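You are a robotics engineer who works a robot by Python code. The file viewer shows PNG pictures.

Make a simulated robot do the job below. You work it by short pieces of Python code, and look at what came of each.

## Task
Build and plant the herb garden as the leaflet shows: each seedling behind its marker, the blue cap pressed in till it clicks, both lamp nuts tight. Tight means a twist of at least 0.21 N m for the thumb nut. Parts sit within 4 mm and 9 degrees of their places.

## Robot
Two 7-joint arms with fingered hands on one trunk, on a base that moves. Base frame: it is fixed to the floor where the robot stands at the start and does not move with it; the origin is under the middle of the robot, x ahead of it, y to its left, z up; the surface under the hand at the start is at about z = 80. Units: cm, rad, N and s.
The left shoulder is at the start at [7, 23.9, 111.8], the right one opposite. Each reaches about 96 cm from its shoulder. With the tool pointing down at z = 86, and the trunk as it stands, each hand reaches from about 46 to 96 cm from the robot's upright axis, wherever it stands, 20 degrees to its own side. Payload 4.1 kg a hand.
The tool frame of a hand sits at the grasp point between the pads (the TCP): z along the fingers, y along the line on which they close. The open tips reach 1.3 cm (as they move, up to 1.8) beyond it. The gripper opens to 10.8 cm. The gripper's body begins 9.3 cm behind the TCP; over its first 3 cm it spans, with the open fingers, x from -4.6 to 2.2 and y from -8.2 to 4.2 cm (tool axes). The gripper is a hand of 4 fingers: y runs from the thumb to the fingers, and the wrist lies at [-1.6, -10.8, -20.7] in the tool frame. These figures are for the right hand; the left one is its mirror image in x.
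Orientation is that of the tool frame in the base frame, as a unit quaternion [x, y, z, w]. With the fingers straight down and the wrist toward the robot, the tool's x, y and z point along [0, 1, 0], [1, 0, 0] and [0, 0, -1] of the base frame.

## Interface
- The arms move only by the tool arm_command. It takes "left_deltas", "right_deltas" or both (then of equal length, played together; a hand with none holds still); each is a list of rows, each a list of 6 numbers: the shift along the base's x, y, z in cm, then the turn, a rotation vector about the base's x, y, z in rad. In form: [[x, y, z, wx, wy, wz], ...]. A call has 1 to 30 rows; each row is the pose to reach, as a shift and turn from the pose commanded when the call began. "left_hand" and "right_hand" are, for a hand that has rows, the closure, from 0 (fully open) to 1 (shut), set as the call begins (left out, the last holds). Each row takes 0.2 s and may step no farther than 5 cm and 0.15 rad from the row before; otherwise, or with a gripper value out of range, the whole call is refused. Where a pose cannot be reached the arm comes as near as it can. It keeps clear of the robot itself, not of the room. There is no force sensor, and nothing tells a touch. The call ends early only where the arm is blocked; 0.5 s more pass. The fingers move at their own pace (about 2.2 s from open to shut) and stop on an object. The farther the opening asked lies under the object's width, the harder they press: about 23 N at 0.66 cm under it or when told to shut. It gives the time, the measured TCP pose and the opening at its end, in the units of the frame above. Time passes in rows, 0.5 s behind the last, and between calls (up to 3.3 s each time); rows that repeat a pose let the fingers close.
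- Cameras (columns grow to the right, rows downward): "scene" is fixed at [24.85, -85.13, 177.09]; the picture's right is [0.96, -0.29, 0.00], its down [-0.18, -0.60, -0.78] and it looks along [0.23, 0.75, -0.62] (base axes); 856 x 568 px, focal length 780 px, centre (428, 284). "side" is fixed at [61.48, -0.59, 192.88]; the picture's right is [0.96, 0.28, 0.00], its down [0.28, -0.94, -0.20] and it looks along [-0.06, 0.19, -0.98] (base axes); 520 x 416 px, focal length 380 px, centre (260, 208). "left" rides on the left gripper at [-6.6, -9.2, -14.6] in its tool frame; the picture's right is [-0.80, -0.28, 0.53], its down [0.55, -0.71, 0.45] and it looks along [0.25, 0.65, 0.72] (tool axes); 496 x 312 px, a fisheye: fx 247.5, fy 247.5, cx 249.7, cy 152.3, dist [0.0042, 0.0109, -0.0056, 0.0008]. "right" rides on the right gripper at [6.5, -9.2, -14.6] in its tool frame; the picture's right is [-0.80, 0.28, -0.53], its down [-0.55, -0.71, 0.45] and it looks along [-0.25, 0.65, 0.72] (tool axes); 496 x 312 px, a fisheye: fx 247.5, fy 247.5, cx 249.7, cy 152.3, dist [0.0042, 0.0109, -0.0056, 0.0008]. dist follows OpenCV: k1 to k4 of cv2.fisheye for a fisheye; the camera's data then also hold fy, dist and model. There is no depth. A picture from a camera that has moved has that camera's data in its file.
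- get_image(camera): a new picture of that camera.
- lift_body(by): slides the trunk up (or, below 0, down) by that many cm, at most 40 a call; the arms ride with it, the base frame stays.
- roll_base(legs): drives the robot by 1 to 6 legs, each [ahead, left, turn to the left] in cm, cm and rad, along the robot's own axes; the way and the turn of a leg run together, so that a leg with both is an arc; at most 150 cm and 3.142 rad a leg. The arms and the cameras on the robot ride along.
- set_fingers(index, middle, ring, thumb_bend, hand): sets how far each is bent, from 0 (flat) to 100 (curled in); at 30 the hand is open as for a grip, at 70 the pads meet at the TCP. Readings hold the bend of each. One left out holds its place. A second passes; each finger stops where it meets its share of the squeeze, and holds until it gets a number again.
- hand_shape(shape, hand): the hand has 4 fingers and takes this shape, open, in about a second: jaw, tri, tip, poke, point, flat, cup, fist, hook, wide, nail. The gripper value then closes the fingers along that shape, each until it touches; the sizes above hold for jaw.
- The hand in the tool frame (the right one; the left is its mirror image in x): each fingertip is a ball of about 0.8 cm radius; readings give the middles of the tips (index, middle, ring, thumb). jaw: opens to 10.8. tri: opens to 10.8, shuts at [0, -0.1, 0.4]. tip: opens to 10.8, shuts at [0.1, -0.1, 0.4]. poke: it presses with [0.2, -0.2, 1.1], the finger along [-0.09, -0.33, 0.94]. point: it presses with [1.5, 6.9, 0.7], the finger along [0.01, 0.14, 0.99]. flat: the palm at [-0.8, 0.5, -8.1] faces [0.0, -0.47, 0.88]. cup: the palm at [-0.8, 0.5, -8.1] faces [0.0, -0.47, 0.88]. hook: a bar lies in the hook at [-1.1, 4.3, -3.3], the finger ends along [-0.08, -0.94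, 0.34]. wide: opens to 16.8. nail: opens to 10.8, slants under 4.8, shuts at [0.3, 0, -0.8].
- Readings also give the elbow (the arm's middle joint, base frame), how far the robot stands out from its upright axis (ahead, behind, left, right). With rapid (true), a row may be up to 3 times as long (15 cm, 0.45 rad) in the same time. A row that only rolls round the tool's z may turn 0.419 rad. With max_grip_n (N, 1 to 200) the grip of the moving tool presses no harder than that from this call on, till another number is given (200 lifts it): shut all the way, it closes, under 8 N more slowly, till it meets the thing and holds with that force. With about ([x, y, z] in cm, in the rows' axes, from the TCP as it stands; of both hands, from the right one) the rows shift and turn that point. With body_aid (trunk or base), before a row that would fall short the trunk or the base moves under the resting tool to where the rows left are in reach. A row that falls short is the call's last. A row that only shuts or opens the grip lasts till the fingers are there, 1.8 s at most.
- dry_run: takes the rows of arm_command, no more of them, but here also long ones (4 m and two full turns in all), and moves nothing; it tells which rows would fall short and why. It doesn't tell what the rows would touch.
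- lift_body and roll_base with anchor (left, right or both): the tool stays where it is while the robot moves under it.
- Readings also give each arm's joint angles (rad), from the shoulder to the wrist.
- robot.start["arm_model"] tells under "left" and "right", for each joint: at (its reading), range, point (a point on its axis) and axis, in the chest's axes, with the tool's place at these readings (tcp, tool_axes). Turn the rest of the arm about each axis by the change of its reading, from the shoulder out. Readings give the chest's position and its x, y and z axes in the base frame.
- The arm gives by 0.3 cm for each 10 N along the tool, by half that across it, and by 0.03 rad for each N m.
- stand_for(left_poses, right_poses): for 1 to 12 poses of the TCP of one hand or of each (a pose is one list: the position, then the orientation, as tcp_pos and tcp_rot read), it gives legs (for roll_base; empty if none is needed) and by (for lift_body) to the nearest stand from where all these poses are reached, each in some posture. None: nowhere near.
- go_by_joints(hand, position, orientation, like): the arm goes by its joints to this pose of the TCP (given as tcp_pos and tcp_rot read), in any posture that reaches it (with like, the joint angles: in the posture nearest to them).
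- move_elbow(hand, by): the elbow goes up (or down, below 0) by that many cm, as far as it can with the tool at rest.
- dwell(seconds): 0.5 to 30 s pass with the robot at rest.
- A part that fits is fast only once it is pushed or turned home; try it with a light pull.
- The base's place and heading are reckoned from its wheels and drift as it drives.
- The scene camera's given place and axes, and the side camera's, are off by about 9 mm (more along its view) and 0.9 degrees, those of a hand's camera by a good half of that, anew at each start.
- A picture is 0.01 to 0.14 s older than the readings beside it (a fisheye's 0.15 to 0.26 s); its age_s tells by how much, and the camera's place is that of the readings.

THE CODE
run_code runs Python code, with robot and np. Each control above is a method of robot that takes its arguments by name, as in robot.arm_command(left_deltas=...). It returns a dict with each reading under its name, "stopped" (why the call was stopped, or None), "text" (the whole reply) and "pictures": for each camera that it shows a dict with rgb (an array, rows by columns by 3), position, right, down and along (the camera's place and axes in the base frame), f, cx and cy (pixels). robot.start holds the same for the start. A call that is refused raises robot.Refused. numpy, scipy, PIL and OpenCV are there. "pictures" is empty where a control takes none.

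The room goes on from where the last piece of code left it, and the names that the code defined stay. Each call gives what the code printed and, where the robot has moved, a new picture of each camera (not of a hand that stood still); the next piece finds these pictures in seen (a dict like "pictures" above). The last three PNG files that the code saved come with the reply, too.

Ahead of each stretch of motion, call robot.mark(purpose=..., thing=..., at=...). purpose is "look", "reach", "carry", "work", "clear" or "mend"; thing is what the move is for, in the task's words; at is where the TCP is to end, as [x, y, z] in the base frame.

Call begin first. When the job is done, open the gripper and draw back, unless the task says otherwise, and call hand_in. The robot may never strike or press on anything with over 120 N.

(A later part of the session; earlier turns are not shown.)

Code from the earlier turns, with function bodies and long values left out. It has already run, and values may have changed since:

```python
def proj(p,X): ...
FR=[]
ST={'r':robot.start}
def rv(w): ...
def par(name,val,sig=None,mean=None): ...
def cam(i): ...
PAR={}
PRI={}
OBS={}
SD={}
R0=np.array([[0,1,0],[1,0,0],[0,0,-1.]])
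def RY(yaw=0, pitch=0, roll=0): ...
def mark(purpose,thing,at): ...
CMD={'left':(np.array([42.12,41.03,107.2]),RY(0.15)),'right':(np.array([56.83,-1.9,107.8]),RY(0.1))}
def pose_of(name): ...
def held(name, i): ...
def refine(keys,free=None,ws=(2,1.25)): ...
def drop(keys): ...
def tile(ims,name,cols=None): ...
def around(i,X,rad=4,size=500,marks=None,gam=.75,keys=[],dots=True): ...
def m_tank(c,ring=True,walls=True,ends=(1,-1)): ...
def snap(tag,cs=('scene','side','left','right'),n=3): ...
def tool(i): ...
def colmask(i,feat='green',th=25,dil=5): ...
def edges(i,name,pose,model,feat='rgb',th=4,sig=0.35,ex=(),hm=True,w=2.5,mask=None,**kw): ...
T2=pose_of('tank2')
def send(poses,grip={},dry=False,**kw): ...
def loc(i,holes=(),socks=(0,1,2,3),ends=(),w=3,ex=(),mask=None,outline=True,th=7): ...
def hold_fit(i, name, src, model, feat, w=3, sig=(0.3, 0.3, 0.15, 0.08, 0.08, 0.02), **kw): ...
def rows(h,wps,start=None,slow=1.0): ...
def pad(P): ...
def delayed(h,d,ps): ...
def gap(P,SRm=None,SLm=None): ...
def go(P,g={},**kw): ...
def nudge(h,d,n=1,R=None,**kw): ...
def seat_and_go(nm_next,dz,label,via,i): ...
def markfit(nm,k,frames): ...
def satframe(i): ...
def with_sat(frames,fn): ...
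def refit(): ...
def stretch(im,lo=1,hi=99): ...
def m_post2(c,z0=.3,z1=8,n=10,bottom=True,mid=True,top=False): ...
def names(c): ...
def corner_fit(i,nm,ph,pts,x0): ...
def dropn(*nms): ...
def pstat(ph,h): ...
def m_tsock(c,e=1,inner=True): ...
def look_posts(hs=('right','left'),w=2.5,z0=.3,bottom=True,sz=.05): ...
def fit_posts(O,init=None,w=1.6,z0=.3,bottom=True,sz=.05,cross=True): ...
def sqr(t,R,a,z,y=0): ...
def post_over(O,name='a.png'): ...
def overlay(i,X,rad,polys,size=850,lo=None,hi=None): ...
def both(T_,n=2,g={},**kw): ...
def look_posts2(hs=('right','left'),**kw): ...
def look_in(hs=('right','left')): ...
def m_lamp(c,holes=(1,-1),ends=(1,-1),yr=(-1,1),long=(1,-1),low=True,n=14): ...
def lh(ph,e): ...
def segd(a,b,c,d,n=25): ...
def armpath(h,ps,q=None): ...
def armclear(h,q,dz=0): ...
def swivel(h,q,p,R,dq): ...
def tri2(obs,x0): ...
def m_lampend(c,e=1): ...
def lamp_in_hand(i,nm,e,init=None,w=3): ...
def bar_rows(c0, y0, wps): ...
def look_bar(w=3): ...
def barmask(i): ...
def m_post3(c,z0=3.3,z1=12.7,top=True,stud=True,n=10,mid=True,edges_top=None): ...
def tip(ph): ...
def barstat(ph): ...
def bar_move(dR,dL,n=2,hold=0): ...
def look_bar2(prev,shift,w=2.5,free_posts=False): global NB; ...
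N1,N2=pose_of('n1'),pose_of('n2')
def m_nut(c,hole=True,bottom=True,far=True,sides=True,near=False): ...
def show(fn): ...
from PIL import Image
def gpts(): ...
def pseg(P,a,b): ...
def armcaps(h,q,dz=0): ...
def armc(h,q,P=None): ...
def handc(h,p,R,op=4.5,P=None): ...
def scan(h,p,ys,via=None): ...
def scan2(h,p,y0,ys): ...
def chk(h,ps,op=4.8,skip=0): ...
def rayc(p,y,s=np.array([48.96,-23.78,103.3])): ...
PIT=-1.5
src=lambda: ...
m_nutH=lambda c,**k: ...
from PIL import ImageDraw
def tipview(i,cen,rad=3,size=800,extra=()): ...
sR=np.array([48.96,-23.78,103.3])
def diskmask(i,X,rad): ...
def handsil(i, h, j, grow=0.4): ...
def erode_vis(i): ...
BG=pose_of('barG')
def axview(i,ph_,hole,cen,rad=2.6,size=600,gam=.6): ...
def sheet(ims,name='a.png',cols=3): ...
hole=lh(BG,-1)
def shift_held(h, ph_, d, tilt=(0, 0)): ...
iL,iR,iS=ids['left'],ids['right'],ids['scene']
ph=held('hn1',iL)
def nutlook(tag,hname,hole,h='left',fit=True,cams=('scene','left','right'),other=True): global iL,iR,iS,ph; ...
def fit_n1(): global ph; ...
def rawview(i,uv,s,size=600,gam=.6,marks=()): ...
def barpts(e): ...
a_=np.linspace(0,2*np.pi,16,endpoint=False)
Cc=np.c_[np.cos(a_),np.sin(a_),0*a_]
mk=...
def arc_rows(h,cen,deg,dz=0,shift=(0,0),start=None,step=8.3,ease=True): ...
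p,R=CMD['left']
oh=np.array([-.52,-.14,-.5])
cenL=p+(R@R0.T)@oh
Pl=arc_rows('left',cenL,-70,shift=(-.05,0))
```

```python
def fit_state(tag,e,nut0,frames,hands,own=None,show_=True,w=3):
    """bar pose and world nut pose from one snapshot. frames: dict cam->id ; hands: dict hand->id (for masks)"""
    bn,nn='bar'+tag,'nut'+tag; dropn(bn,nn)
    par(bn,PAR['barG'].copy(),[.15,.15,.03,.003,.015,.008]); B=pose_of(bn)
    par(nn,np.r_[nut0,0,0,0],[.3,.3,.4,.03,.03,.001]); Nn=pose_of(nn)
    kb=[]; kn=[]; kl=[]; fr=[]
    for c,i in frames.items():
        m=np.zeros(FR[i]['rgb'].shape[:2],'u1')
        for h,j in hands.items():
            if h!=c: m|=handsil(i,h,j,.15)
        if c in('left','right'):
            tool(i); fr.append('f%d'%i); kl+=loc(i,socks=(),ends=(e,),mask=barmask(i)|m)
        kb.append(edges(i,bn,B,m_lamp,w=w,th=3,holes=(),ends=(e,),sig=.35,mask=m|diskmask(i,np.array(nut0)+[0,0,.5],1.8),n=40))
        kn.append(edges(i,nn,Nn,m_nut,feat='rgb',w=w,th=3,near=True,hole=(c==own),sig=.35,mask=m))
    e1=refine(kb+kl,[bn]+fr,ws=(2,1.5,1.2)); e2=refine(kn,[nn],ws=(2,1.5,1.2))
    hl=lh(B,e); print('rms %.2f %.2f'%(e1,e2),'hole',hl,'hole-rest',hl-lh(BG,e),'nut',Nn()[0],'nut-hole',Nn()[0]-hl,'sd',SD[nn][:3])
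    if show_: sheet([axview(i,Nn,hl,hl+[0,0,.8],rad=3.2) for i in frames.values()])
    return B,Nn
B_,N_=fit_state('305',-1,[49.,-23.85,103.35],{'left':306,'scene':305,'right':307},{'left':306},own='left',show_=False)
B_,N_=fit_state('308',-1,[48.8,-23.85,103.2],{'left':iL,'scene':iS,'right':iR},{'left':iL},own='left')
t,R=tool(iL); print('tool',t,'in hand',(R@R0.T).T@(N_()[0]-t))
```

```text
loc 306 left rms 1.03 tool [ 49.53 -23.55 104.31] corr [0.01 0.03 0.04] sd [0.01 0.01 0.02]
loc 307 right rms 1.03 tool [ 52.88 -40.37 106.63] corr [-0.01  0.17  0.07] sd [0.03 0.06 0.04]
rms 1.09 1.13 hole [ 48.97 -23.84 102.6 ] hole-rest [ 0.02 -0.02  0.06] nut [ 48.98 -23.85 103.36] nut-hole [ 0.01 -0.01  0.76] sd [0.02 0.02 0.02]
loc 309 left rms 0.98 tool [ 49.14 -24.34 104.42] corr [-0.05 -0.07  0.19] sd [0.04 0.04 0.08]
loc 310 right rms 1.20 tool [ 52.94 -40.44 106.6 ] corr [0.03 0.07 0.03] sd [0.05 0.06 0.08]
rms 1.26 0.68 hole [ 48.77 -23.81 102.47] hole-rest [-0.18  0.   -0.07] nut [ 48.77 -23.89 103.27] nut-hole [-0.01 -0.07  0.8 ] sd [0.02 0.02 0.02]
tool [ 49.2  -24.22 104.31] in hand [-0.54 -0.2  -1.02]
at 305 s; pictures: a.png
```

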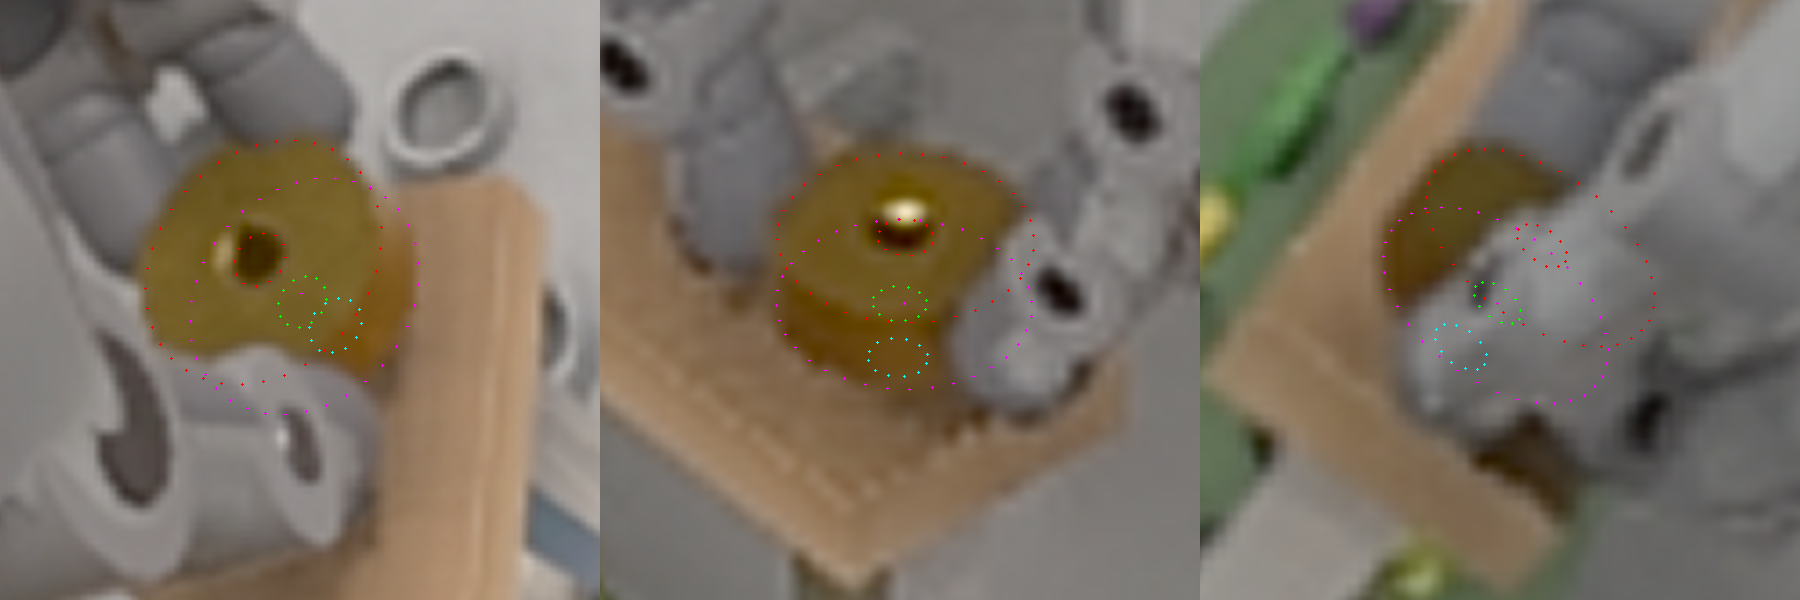

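```python
p,R=CMD['left']; cenL=p+(R@R0.T)@oh
Pl=arc_rows('left',cenL,-70,shift=(.17,.04),dz=-.08)
print(gap(pad({'left':Pl,'right':[CMD['right']]})))
mark('work','first thumb nut',Pl[-1][0])
go({'left':Pl})
print(ST['r']['left_fingertips'])
nutlook('n1_t140','hn1',hole)
B_,N_=fit_state(str(iS),-1,[48.95,-23.85,103.15],{'left':iL,'scene':iS,'right':iR},{'left':iL},own='left',show_=False)
t,R=tool(iL); print('tool',t,'in hand',(R@R0.T).T@(N_()[0]-t))
sheet([axview(i,N_,lh(B_,-1),hole+[0,0,.8],rad=3.2) for i in (iL,iS,iR)]+[rawview(i,(461,310),20,marks=mk) for i in(305,308,iS)])
```

```text
[6.1 6.2 6.1 6.  6.  6.2 6.1 6.1 6.1 6.2]
10 rows
left at [ 48.93 -24.3  104.29] rpy [  -2.38   -2.89 -134.92] err [ 0.02 -0.01  0.3 ] [-0.17 -0.03 -0.01] open 1.57 bend [65.0, 68.0, 100.0, 60.0] t 307.9
[[-1.06, 1.43, 0.33], [1.05, 1.08, 0.37], [2.69, -0.38, -7.12], [0.11, -2.12, 0.29]]
n1_t140 {'scene': 311, 'left': 312, 'right': 313}
loc 312 left rms 0.49 tool [ 48.9  -24.34 104.26] corr [-0.   -0.11  0.06] sd [0.11 0.05 0.1 ]
loc 313 right rms 1.09 tool [ 52.98 -40.38 106.65] corr [-0.02  0.16  0.14] sd [0.05 0.07 0.08]
rms 1.11 1.20 hole [ 48.96 -23.62 102.33] hole-rest [ 0.01  0.2  -0.22] nut [ 48.98 -23.74 103.35] nut-hole [ 0.02 -0.12  1.02] sd [0.02 0.03 0.04]
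tool [ 48.74 -24.49 104.04] in hand [-0.74 -0.32 -0.67]
at 308 s; pictures: scene, left, side, a.png
```

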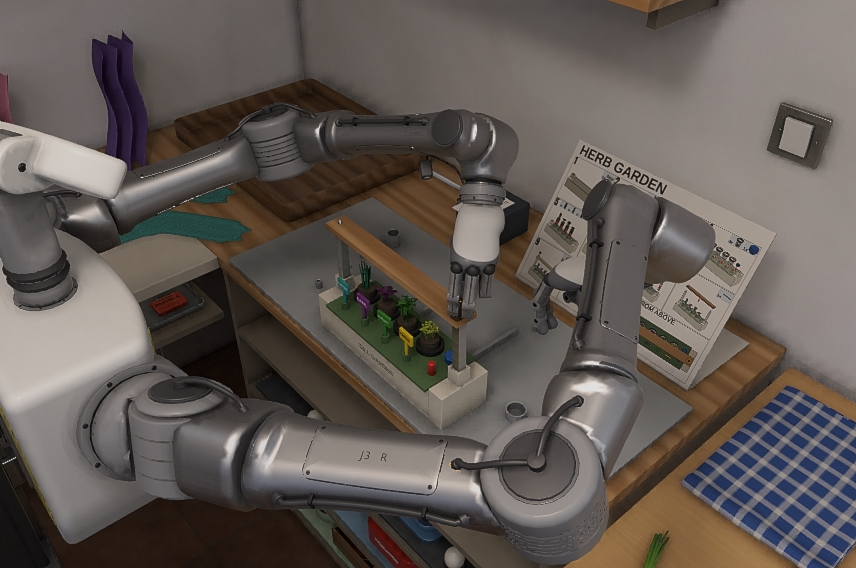

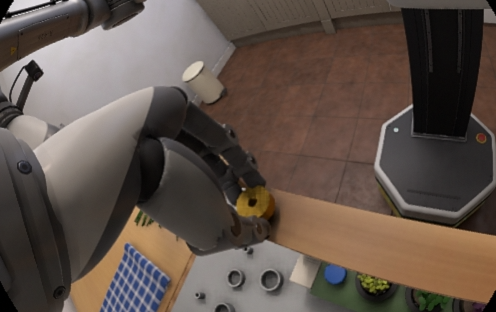

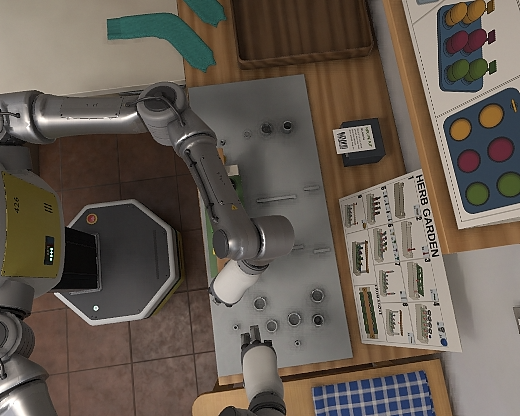

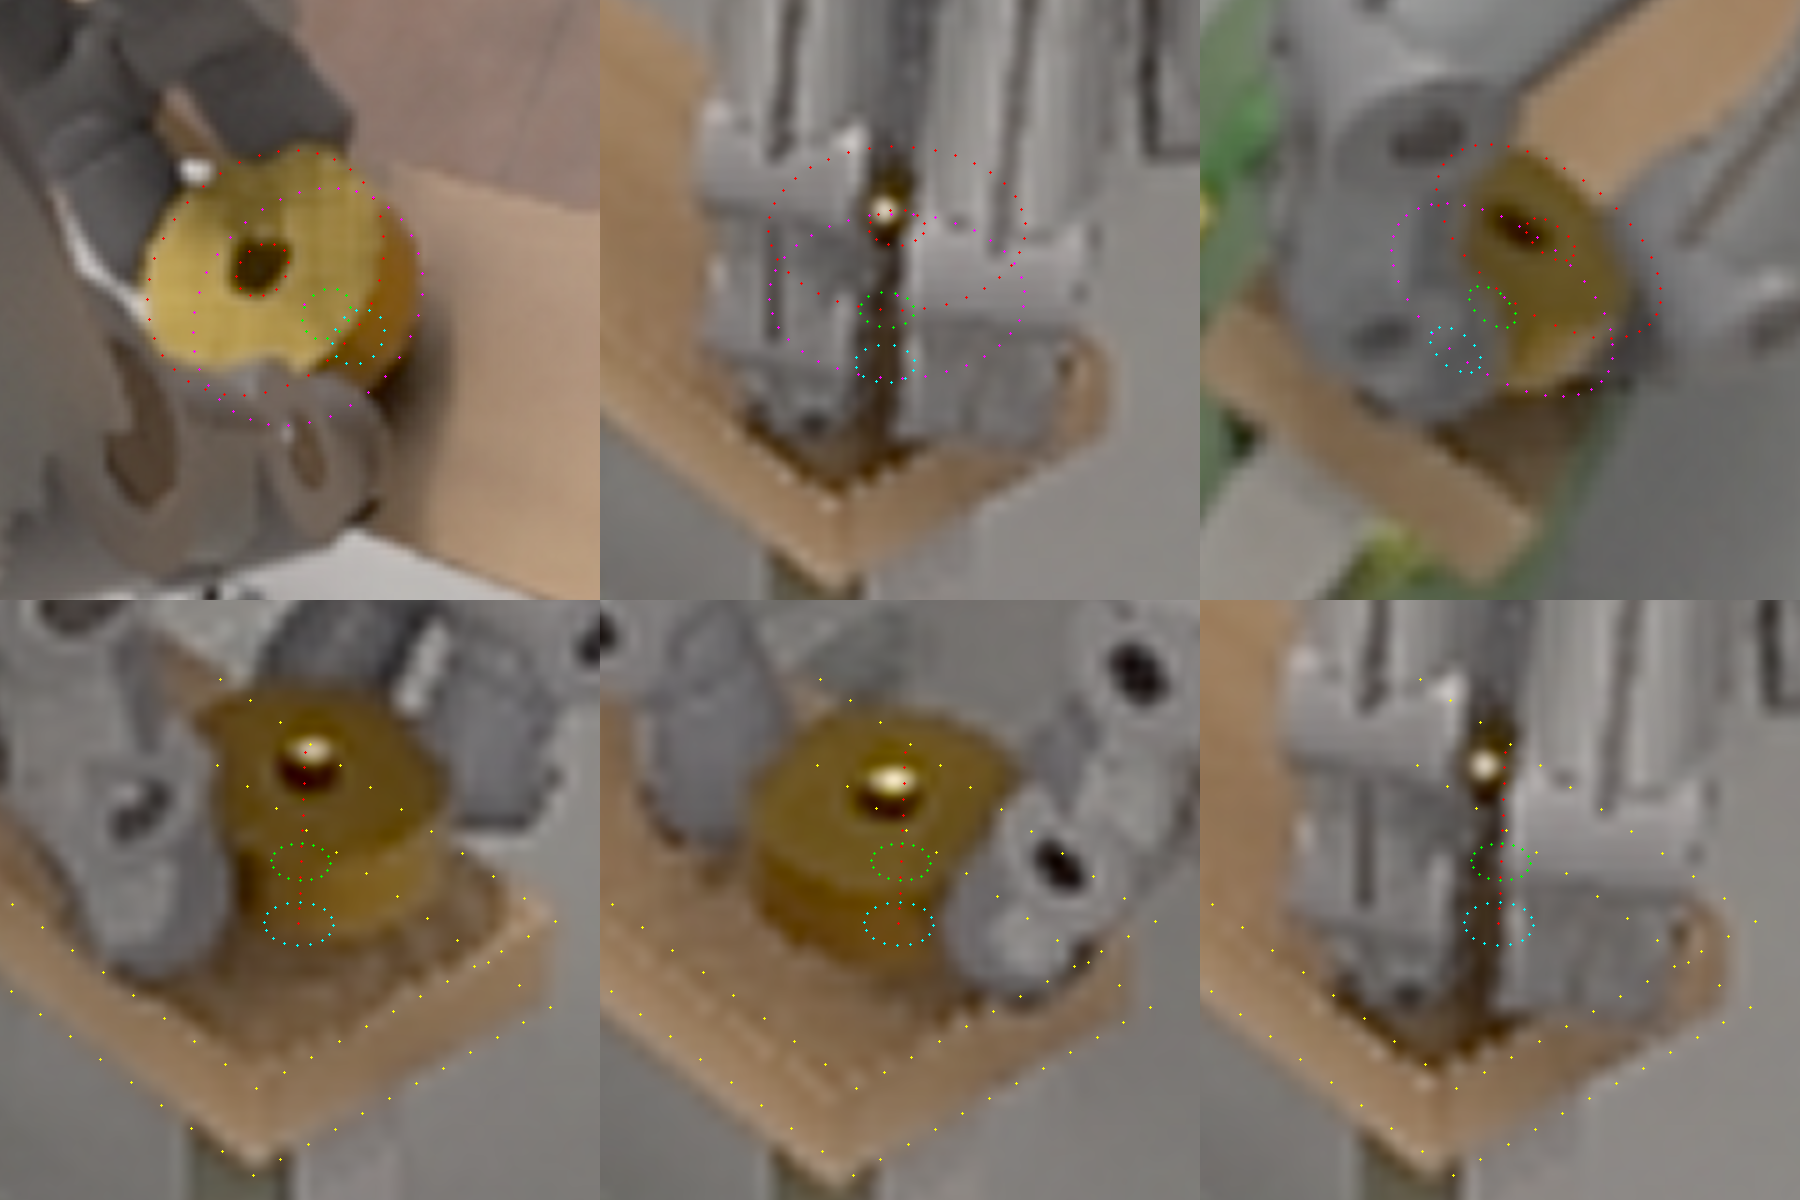

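```python
print('q2',PAR['q2'],'T2',PAR['tank2'][:3])
def relfit(i,e,h0,free_lat=.02,mask=None,show_=False,w=3):
    """single hand-camera fit of the nut's height over the bar, nut taken as centred on the hole"""
    bn,nn='rb%d'%i,'rn%d'%i; dropn(bn,nn)
    par(bn,PAR['barG'].copy(),[.3,.3,.01,.0005,.01,.008]); B=pose_of(bn)
    par(nn,[0,0,h0,0,0,0],[free_lat,free_lat,.5,.03,.03,.001])
    def Nn():
        t,R=B(); v=PAR[nn]; return lh(B,e)+R@v[:3],R@rv(v[3:])
    Nn.deps=[bn,nn]
    m=diskmask(i,tool(i)[0]+[0,0,-.5],2.1)
    if mask is not None: m|=mask
    kb=edges(i,bn,B,m_lamp,w=w,th=3,holes=(),ends=(e,),sig=.35,mask=m,n=60)
    e1=refine([kb],[bn],ws=(2,1.5,1.2))
    kn=edges(i,nn,Nn,m_nut,feat='rgb',w=w,th=3,near=True,sig=.35)
    e2=refine([kb,kn],[bn,nn],ws=(2.5,2,1.5,1.2))
    print(i,'rms %.2f %.2f'%(e1,e2),'rel',PAR[nn][:3],'tilt',np.degrees(PAR[nn][3:5]),'sd',SD[nn][:3],'hole',lh(B,e))
    return B,Nn,[kb,kn]
import types
print(type(BG),getattr(BG,'deps',None))
PAR['f312'][:]=0; dropn('bar311','nut311'); drop([k for k in list(OBS) if isinstance(k,tuple) and k[0]==312])
res=[relfit(i,-1,h) for i,h in((303,1.1),(306,.8),(309,.75),(312,.7))]
tile([around(i,hole+[0,0,.8],6,470,keys=r_[2]) for i,r_ in zip((303,306,309,312),res)],'a.png',4)
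```

```text
q2 [ 0.77 13.1   0.29 15.11] T2 [49.16 -8.28 81.12]
<class 'function'> ['barG']
303 rms 0.73 0.83 rel [-0.01  0.01  0.97] tilt [0.45 0.6 ] sd [0.02 0.02 0.04] hole [ 48.96 -23.8  102.55]
306 rms 0.77 0.83 rel [ 0.01 -0.01  0.79] tilt [1.12 1.44] sd [0.02 0.02 0.04] hole [ 48.97 -23.82 102.55]
309 rms 1.23 1.17 rel [-0.   -0.    0.74] tilt [ 0.88 -1.18] sd [0.02 0.02 0.04] hole [ 48.76 -23.88 102.55]
312 rms 1.04 1.33 rel [0.   0.   1.05] tilt [-1.4  -1.42] sd [0.02 0.02 0.09] hole [ 49.16 -23.43 102.55]
at 308 s; pictures: a.png
```

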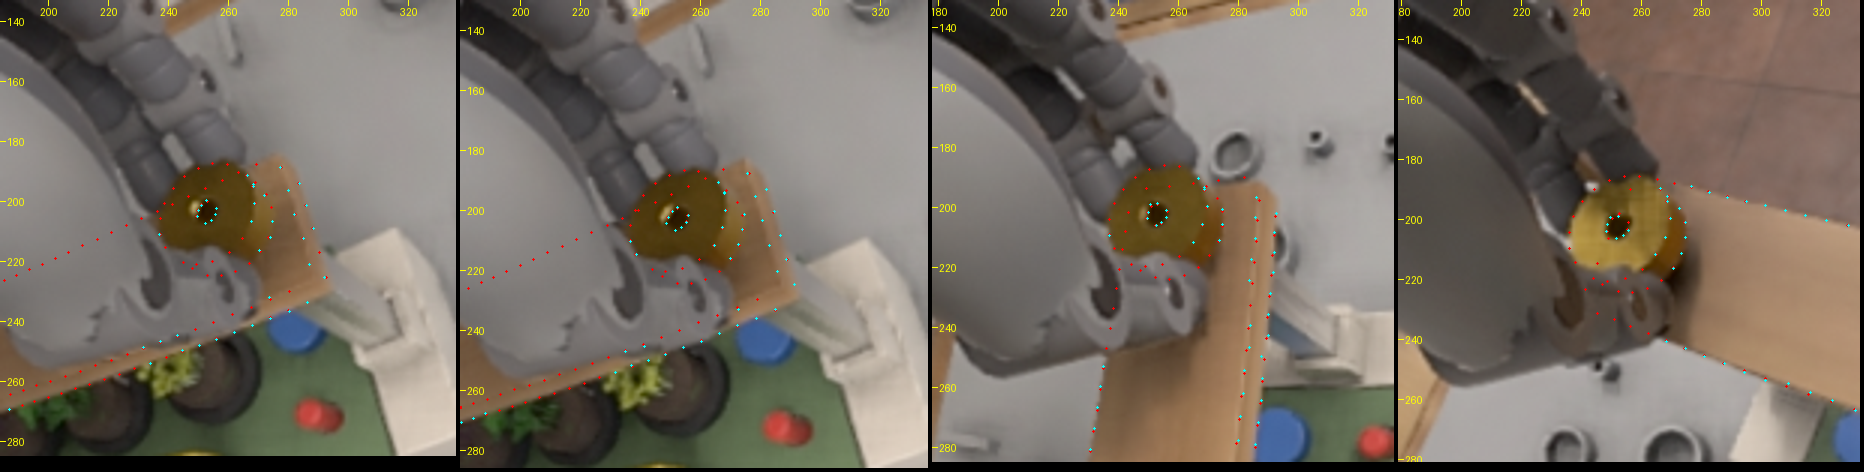

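```python
mark('work','first thumb nut (light pull)',CMD['left'][0]+[0.05,-.12,.62])
nudge('left',[.05,-.12,.62],3)
print(ST['r']['left_fingertips'])
nutlook('n1_pull','hn1',hole)
for i in (iL,iR): tool(i)
PAR['f%d'%iR]=PAR['f301'].copy(); PAR['f313']=PAR['f301'].copy()
sheet([rawview(312,(255,203),40),rawview(313,(247,88),25,marks=mk),rawview(311,(461,310),20,marks=mk),rawview(iL,(255,203),40),rawview(iR,(247,88),25,marks=mk),rawview(iS,(461,310),20,marks=mk)])
```

```text
left at [ 48.93 -24.34 104.38] rpy [  -2.49   -2.91 -134.92] err [-0.04  0.08 -0.23] [-0.11  0.07 -0.01] open 1.54 bend [65.0, 67.0, 100.0, 60.0] t 309.1
[[-0.9, 1.41, 0.46], [0.92, 1.13, 0.39], [2.69, -0.38, -7.12], [0.07, -2.24, 0.32]]
n1_pull {'scene': 314, 'left': 315, 'right': 316}
at 309 s; pictures: scene, side, a.png
```

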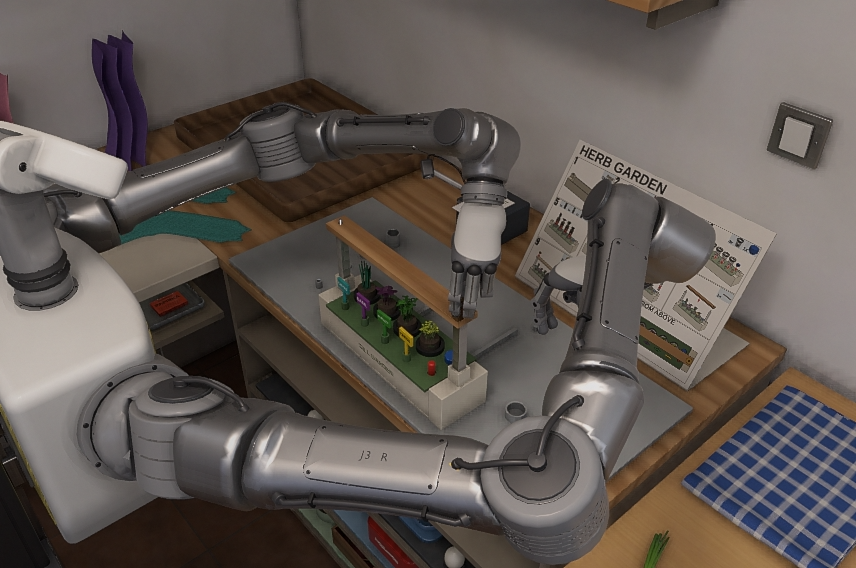

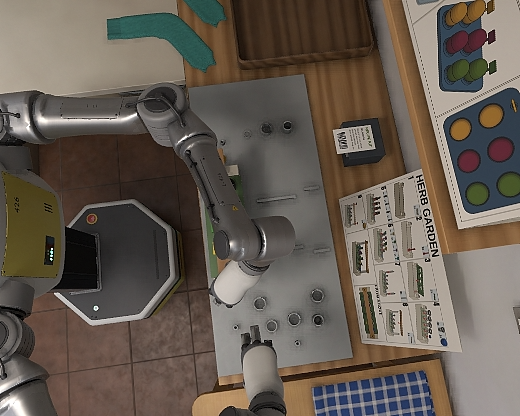

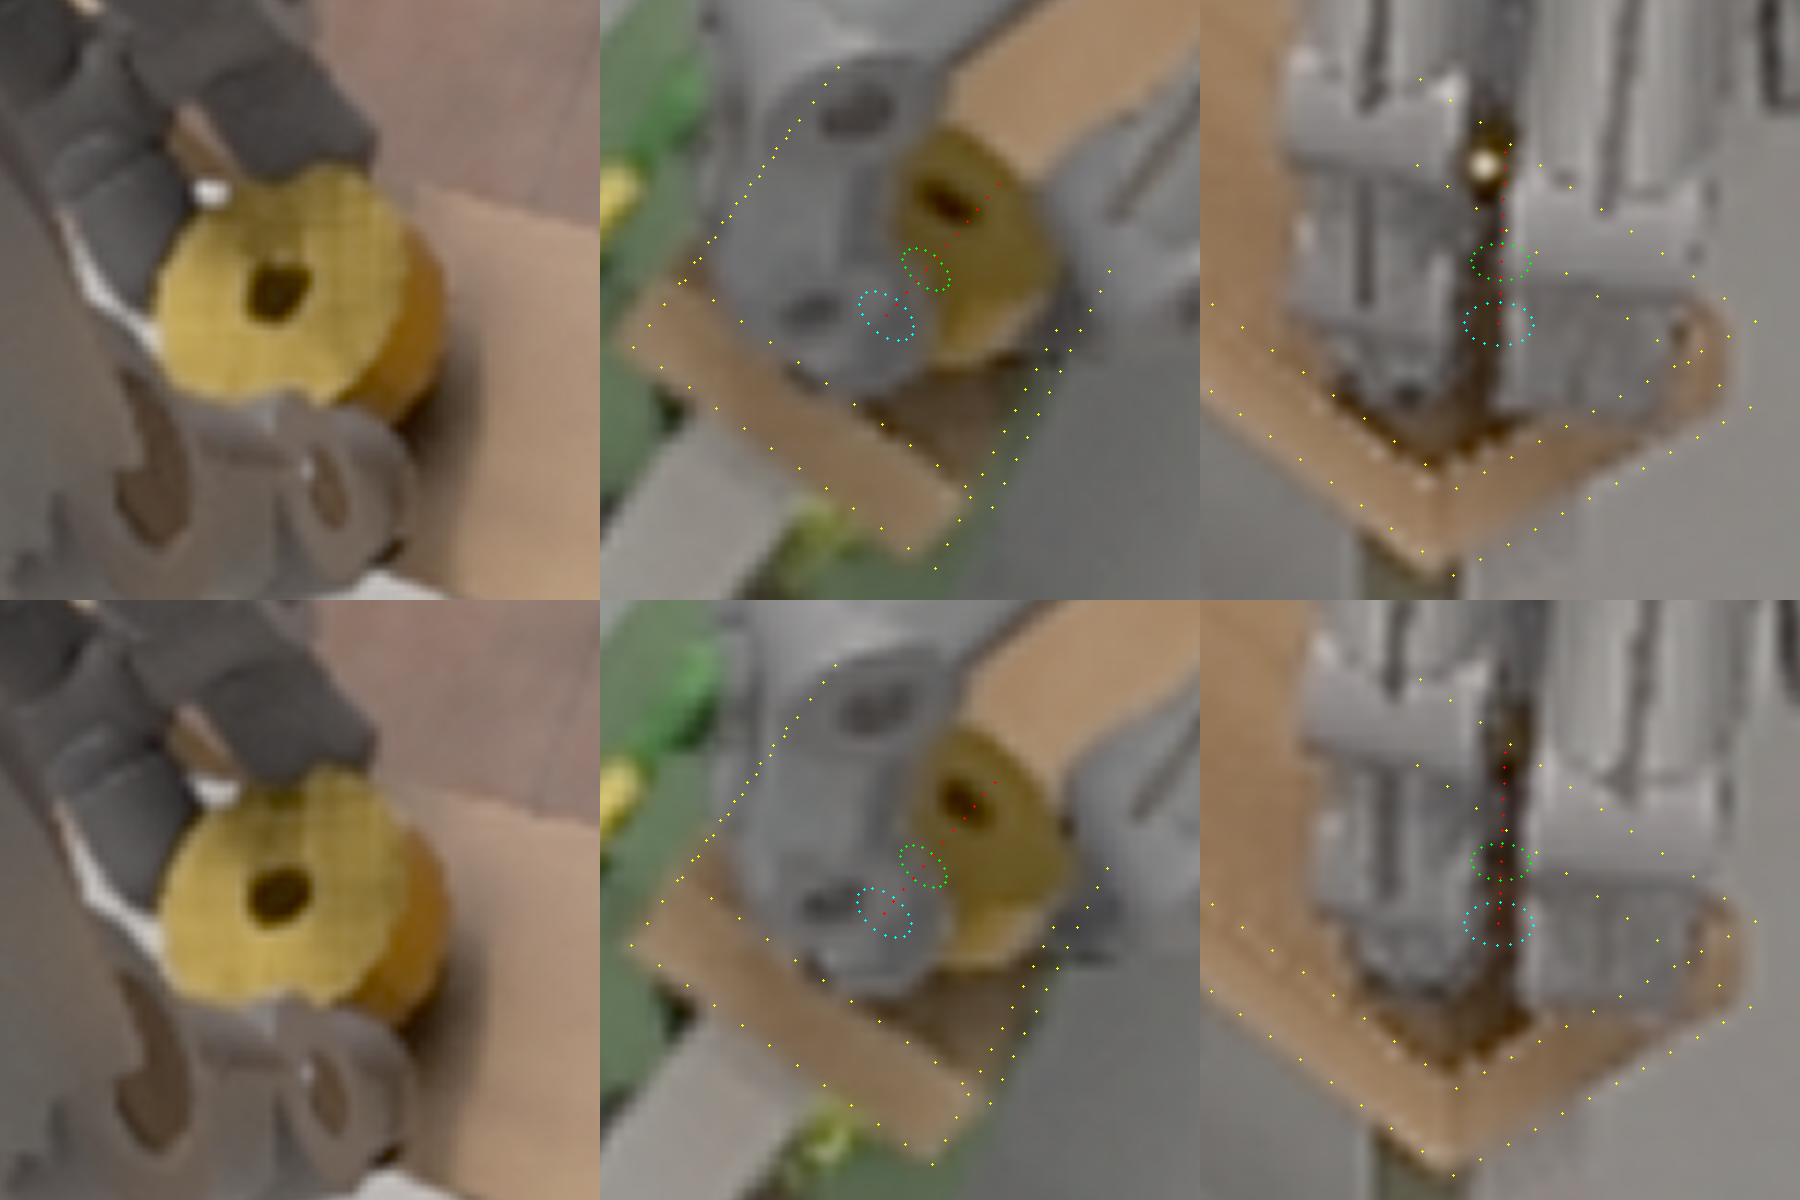

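```python
GP0=gpts()
a_=np.linspace(0,2*np.pi,16,endpoint=False)
GP=np.vstack([GP0]+[hole+np.c_[1.36*np.cos(a_),1.36*np.sin(a_),0*a_+z] for z in(.8,1.85)])
pL,RL_=CMD['left']; pR,RR_=CMD['right']
n2=N2()[0]; Rg=RY(2,PIT); pg=np.array([n2[0],n2[1],86.5])-(Rg@R0.T)@np.array([-.3,-.08,0]); pg[2]=86.5
wL=[(pL+[0,0,3.2],RL_,3.0,1.2),(np.array([50.,13.8,107.5]),RY(-6,PIT),4.5,3.5),(pg,Rg,4.0,0)]
PLn=[(pL+[0,0,-.2],RL_)]*3+rows('left',wL,start=(pL+[0,0,-.2],RL_))
OH={'left':np.array([-.35,-.08,0]),'right':np.array([-.35,.0,0])}
RgR=RY(148,PIT); pgR=np.array([hole[0],hole[1],106.4])-(RgR@R0.T)@OH['right']
PRn=delayed('right',12,rows('right',[(np.array([50.5,-29,107.3]),RY(135,PIT),3.5,3),(pgR,RgR,2.5,0)]))
chk('left',PLn,4.6); chk('right',PRn,4.4)
P=pad({'left':PLn,'right':PRn}); print(gap(P)); print(send({h:P[h][:30] for h in P},dry=True)['text'][:100])
qa=armpath('left',P['left']); qb=armpath('right',P['right'])
def armarm(qa,qb): return round(min(segd(a,b,c,d)-r-s for a,b,r in armcaps('left',qa) for c,d,s in armcaps('right',qb)),1)
print([armarm(a,b) for a,b in zip(qa,qb)][::3])
```

```text
left 30 rows; arm min [11.2 12.6  9.6  6.4  1.2] hand [0.3, 0.3, 0.3, 0.7, 1.6, 2.5, 2.2, 2.2, 2.3, 3.7, 3.7, 3.7, 3.6, 3.7, 3.7, 3.7, 3.6, 3.5, 3.4, 3.5, 3.8, 4.0, 4.1, 3.1, 2.9, 2.5, 2.2, 2.3, 2.2, 2.2] q end [ 1.28  1.21 -1.62  2.4   0.56 -1.26  1.77]
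right 25 rows; arm min [25.8 19.7 19.8 19.7  9.8] hand [11.0, 11.0, 11.0, 11.0, 11.0, 11.0, 11.0, 11.0, 11.0, 11.0, 11.0, 11.0, 10.7, 9.9, 8.6, 7.2, 5.8, 4.5, 3.5, 2.5, 1.7, 1.4, 1.1, 1.5, 1.2] q end [ 1.46  0.96 -0.91  1.64  2.4  -1.84 -1.35]
[ 6.1  6.1  6.1  6.1  6.4  7.2  8.4 10.4 12.3 14.4 16.6 18.9 21.  22.4 23.2 24.1 25.1 26.4 27.6 28.9 30.3 30.  28.2 26.2 25.1 24.8 24.7 24.5 24.5 24.6]
every row is in reach
left fingertips at the last pose, as now bent (base frame): [[41.7, 32.3, 86.0
[np.float64(12.7), np.float64(12.6), np.float64(15.3), np.float64(23.5), np.float64(31.2), np.float64(33.6), np.float64(33.6), np.float64(33.6), np.float64(31.4), np.float64(33.0)]
at 309 s; pictures: scene, side
```

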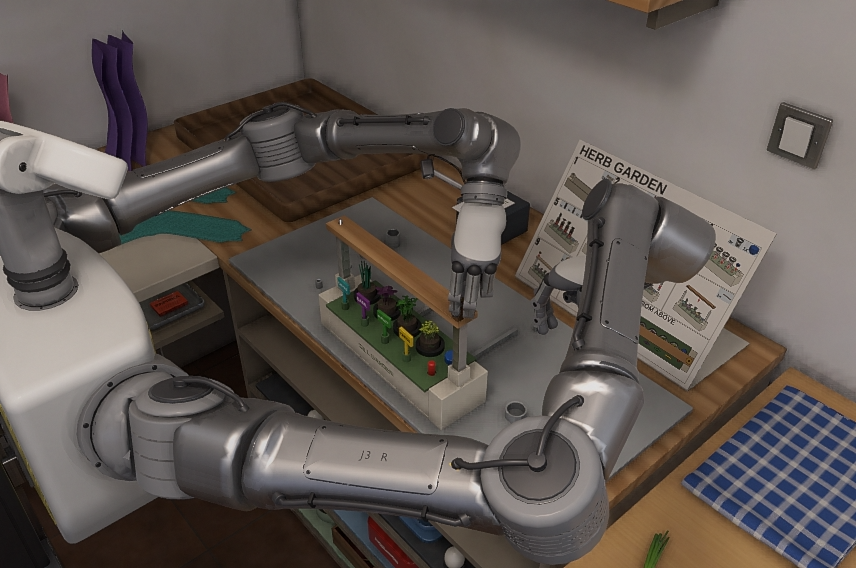

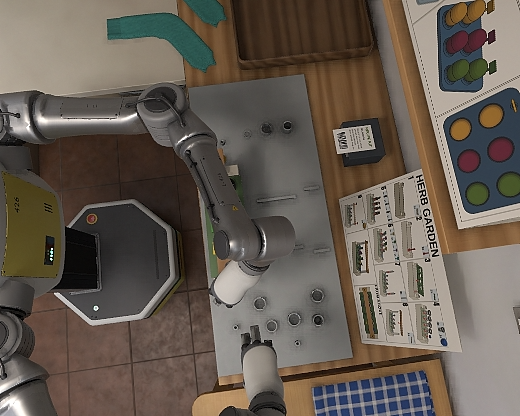

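```python
mark('reach','second thumb nut (left hand); first thumb nut (right hand)',pg)
go({'left':PLn,'right':PRn},{'left':1-4.6/10.8,'right':1-4.4/10.8})
ids=snap('over_n2'); iL,iR,iS=ids['left'],ids['right'],ids['scene']
k2=edges(iL,'n2',N2,m_nut,feat='chroma',w=4)
kk=[k2,edges(iL,'tank',T2,m_tank,ring=False,w=3,ends=(1,),walls=False,mask=colmask(iL,th=14))]
e=refine(kk,['f%d'%iL],ws=(2,1.5)); t,R=tool(iL); print(e,'tool',t,PAR['f%d'%iL][:3],'nut in hand',(R@R0.T).T@(N2()[0]-t))
tile([around(iL,N2()[0]+[0,0,.5],5,600,keys=kk),around(iR,hole+[0,0,1],4,600),around(iS,hole+[0,0,1],4,600)],'a.png',3)
```

```text
30 rows
left at [49.72 13.34 86.43] rpy [ 0.09 -1.43  1.99] err [-0.23  0.   -0.07] [ 0.08  0.07 -0.01] open 4.58 bend [53.0, 53.0, 95.0, 54.0] t 316.3
right at [ 48.54 -23.6  106.59] rpy [  0.36  -1.68 147.88] err [-0.12  0.03  0.18] [-0.21  0.35 -0.11] open 4.47 bend [53.0, 53.0, 95.0, 52.0] t 316.3
over_n2 {'scene': 317, 'side': 318, 'left': 319, 'right': 320}
1.1964051365851038 tool [49.92 13.43 86.44] [ 0.18  0.06 -0.01] nut in hand [-0.39 -0.19 -5.04]
at 316 s; pictures: scene, right, left, side, a.png
```

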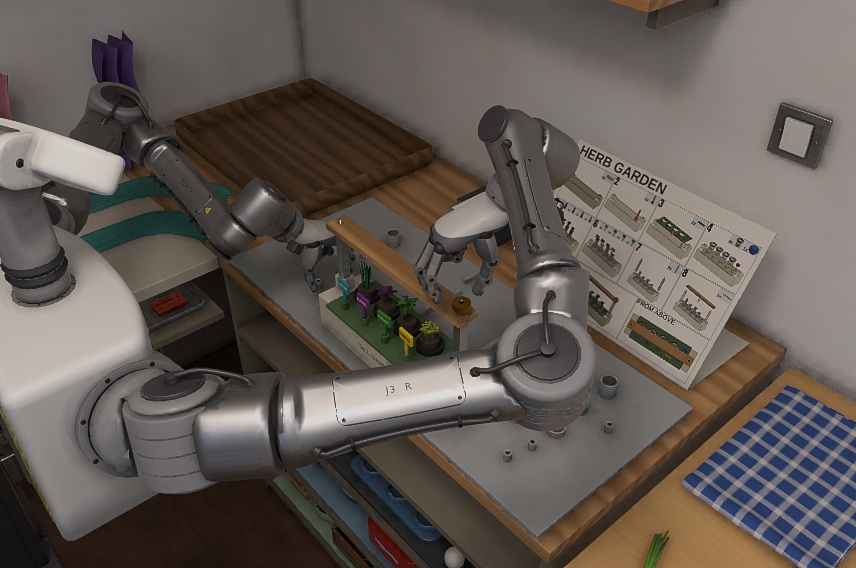

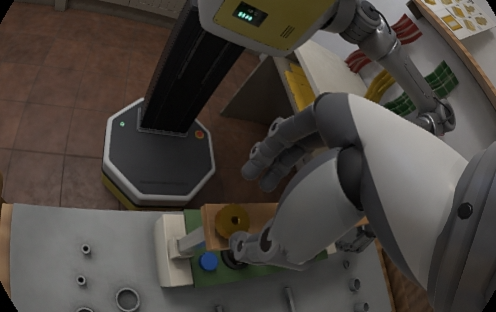

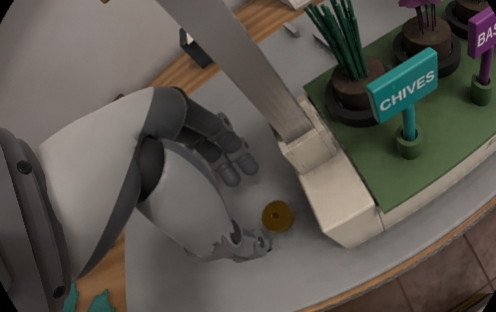

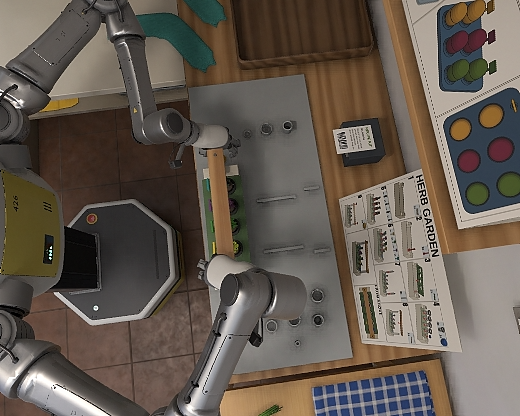

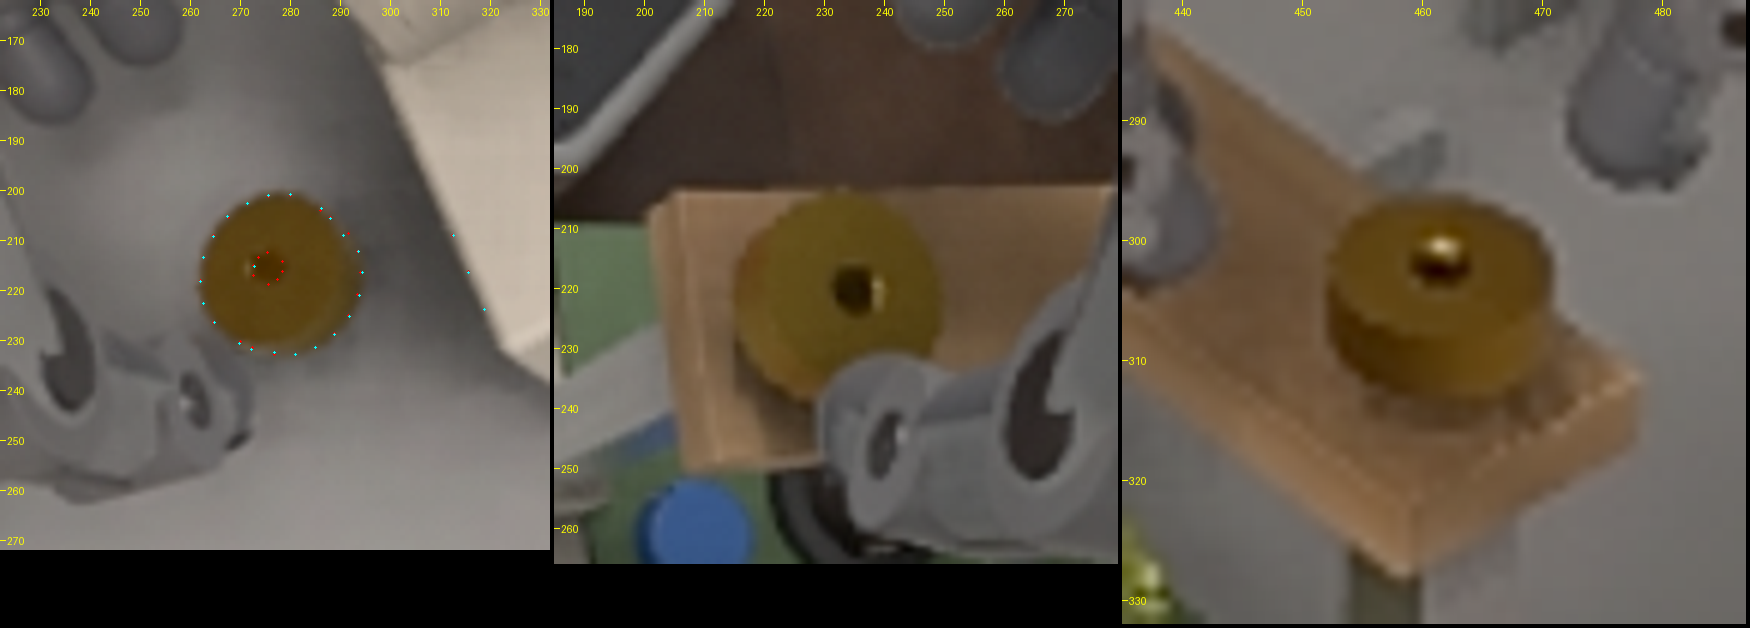

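```python
pg=CMD['left'][0]+[0.02,-.1,0]; pg[2]=82.45
mark('reach','second thumb nut',pg)
go({'left':rows('left',[(pg,CMD['left'][1],1.6,0)])},{'left':1-3.9/10.8})
ids=snap('at_n2',('left',)); iL=ids['left']
k2=edges(iL,'n2',N2,m_nut,feat='chroma',w=4)
kk=[k2,edges(iL,'tank',T2,m_tank,ring=False,w=3,ends=(1,),walls=False,mask=colmask(iL,th=14))]
e=refine(kk,['f%d'%iL],ws=(2,1.5)); t,R=tool(iL); print(e,'tool',t,PAR['f%d'%iL][:3],'nut in hand',(R@R0.T).T@(N2()[0]-t))
tipview(iL,t+[0,0,-.5]).save('a.png')
```

```text
4 rows
left at [49.77 13.36 82.63] rpy [ 0.22 -1.21  1.99] err [-0.2   0.12  0.18] [ 0.21  0.29 -0.01] open 3.98 bend [55.0, 56.0, 95.0, 55.0] t 317.5
at_n2 {'left': 321}
1.4071325800501502 tool [50.24 13.45 82.42] [ 0.41  0.11 -0.16] nut in hand [-0.62 -0.19 -1.01]
at 318 s; pictures: scene, left, side, a.png
```

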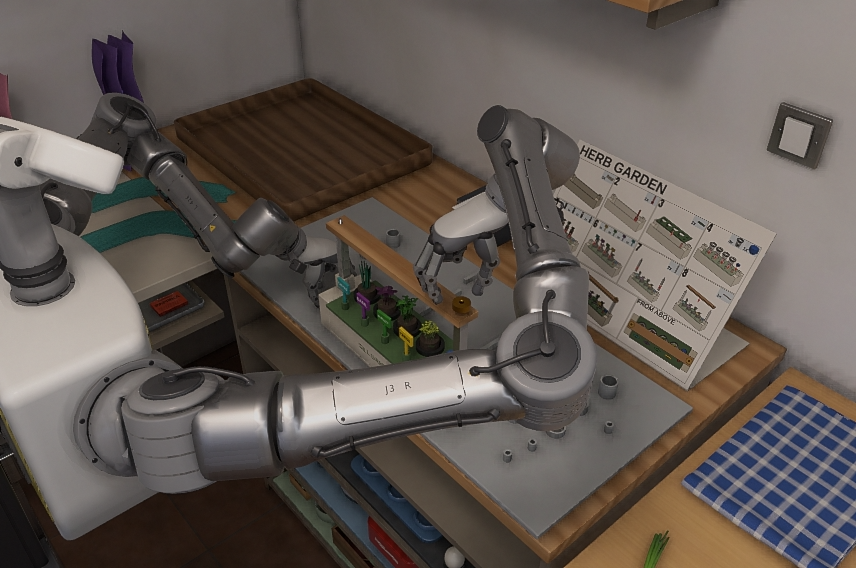

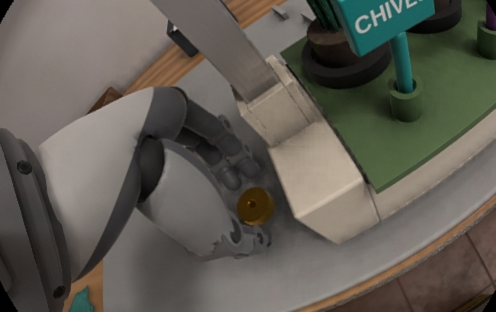

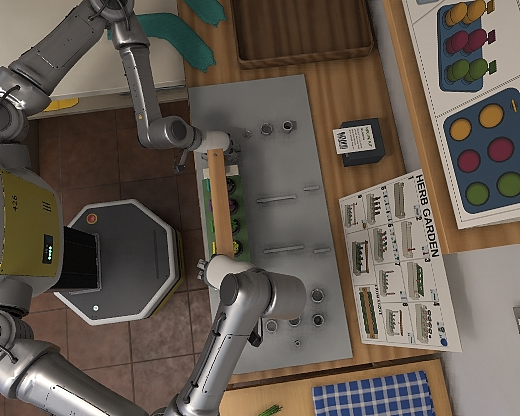

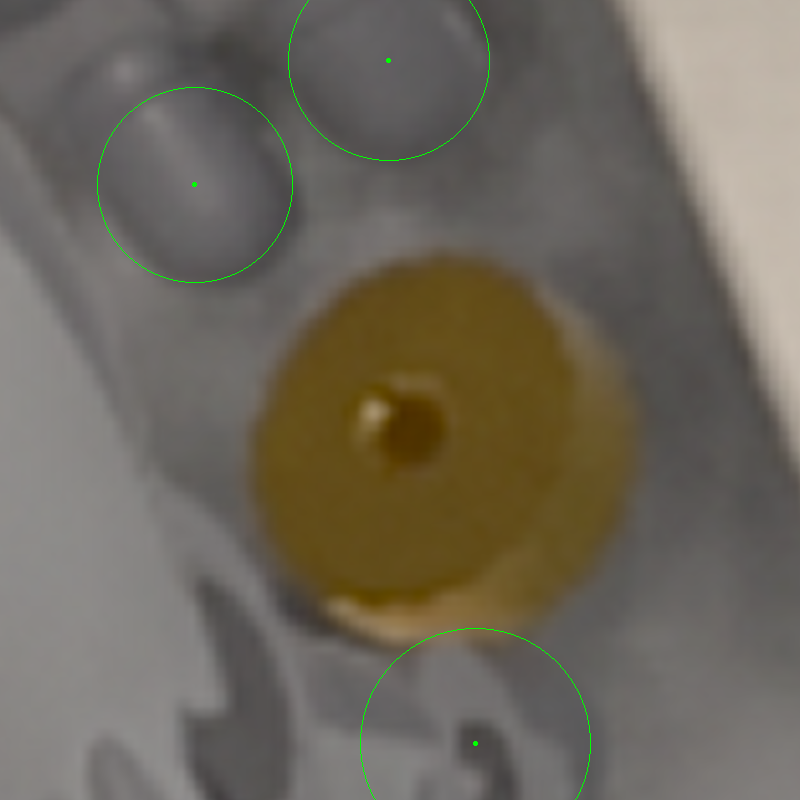

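```python
go({'left':[CMD['left']]*3},{'left':1.0},max_grip_n=10)
print(ST['r']['left_fingertips'])
op=ST['r']['left_opening']
if 1.35<op<2.6:
    mark('carry','second thumb nut',CMD['left'][0]+[0,0,4])
    go({'left':rows('left',[(CMD['left'][0]+[0,0,4],CMD['left'][1],1.2,0)])})
ids=snap('n2_lift',('left',)); iL=ids['left']; t,R=tool(iL)
print(ST['r']['left_fingertips'])
src=lambda:(t+(R@R0.T)@np.array([-.58,-.2,-1.05]),np.eye(3))
ph,k=hold_fit(iL,'hn2',src,m_nut,'rgb',w=2.5,sig=(.3,.3,.1,.12,.12,.001),th=3,near=True)
e=refine(k,['hn2'],ws=(1.5,1.2)); print(e,PAR['hn2'][:3],'world tilt',np.degrees(ph()[1][:2,2]))
a=tipview(297,tool(297)[0]+[0,0,-.5]); b=tipview(iL,t+[0,0,-.5]); sheet([a,b])
```

```text
3 rows
left at [49.7  13.22 82.51] rpy [ 0.23 -0.8   1.83] err [-0.26 -0.02  0.06] [ 0.21  0.71 -0.17] open 1.38 bend [66.0, 68.0, 100.0, 60.0] t 319.8
[[-0.96, 1.22, 0.5], [1.0, 1.03, 0.38], [2.73, -0.76, -6.88], [0.25, -2.45, 0.29]]
5 rows
left at [49.94 13.37 86.5 ] rpy [ 0.12 -1.28  1.99] err [-0.03  0.13  0.05] [ 0.11  0.23 -0.01] open 1.48 bend [65.0, 67.0, 100.0, 61.0] t 321.3
n2_lift {'left': 322}
[[-0.91, 1.27, 0.49], [0.88, 1.15, 0.38], [2.63, -0.42, -7.14], [0.11, -2.27, 0.46]]
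init check [0. 0. 0.]
hn2 rms 1.11 [-0.68 -0.07 -1.09] [ 1.45  4.39 -2.02] sd [0.06 0.03 0.08] [1.13 1.81 0.06]
1.0993147175507376 [-0.68 -0.07 -1.1 ] world tilt [ 3.23 -1.61]
at 321 s; pictures: scene, left, side, a.png
```

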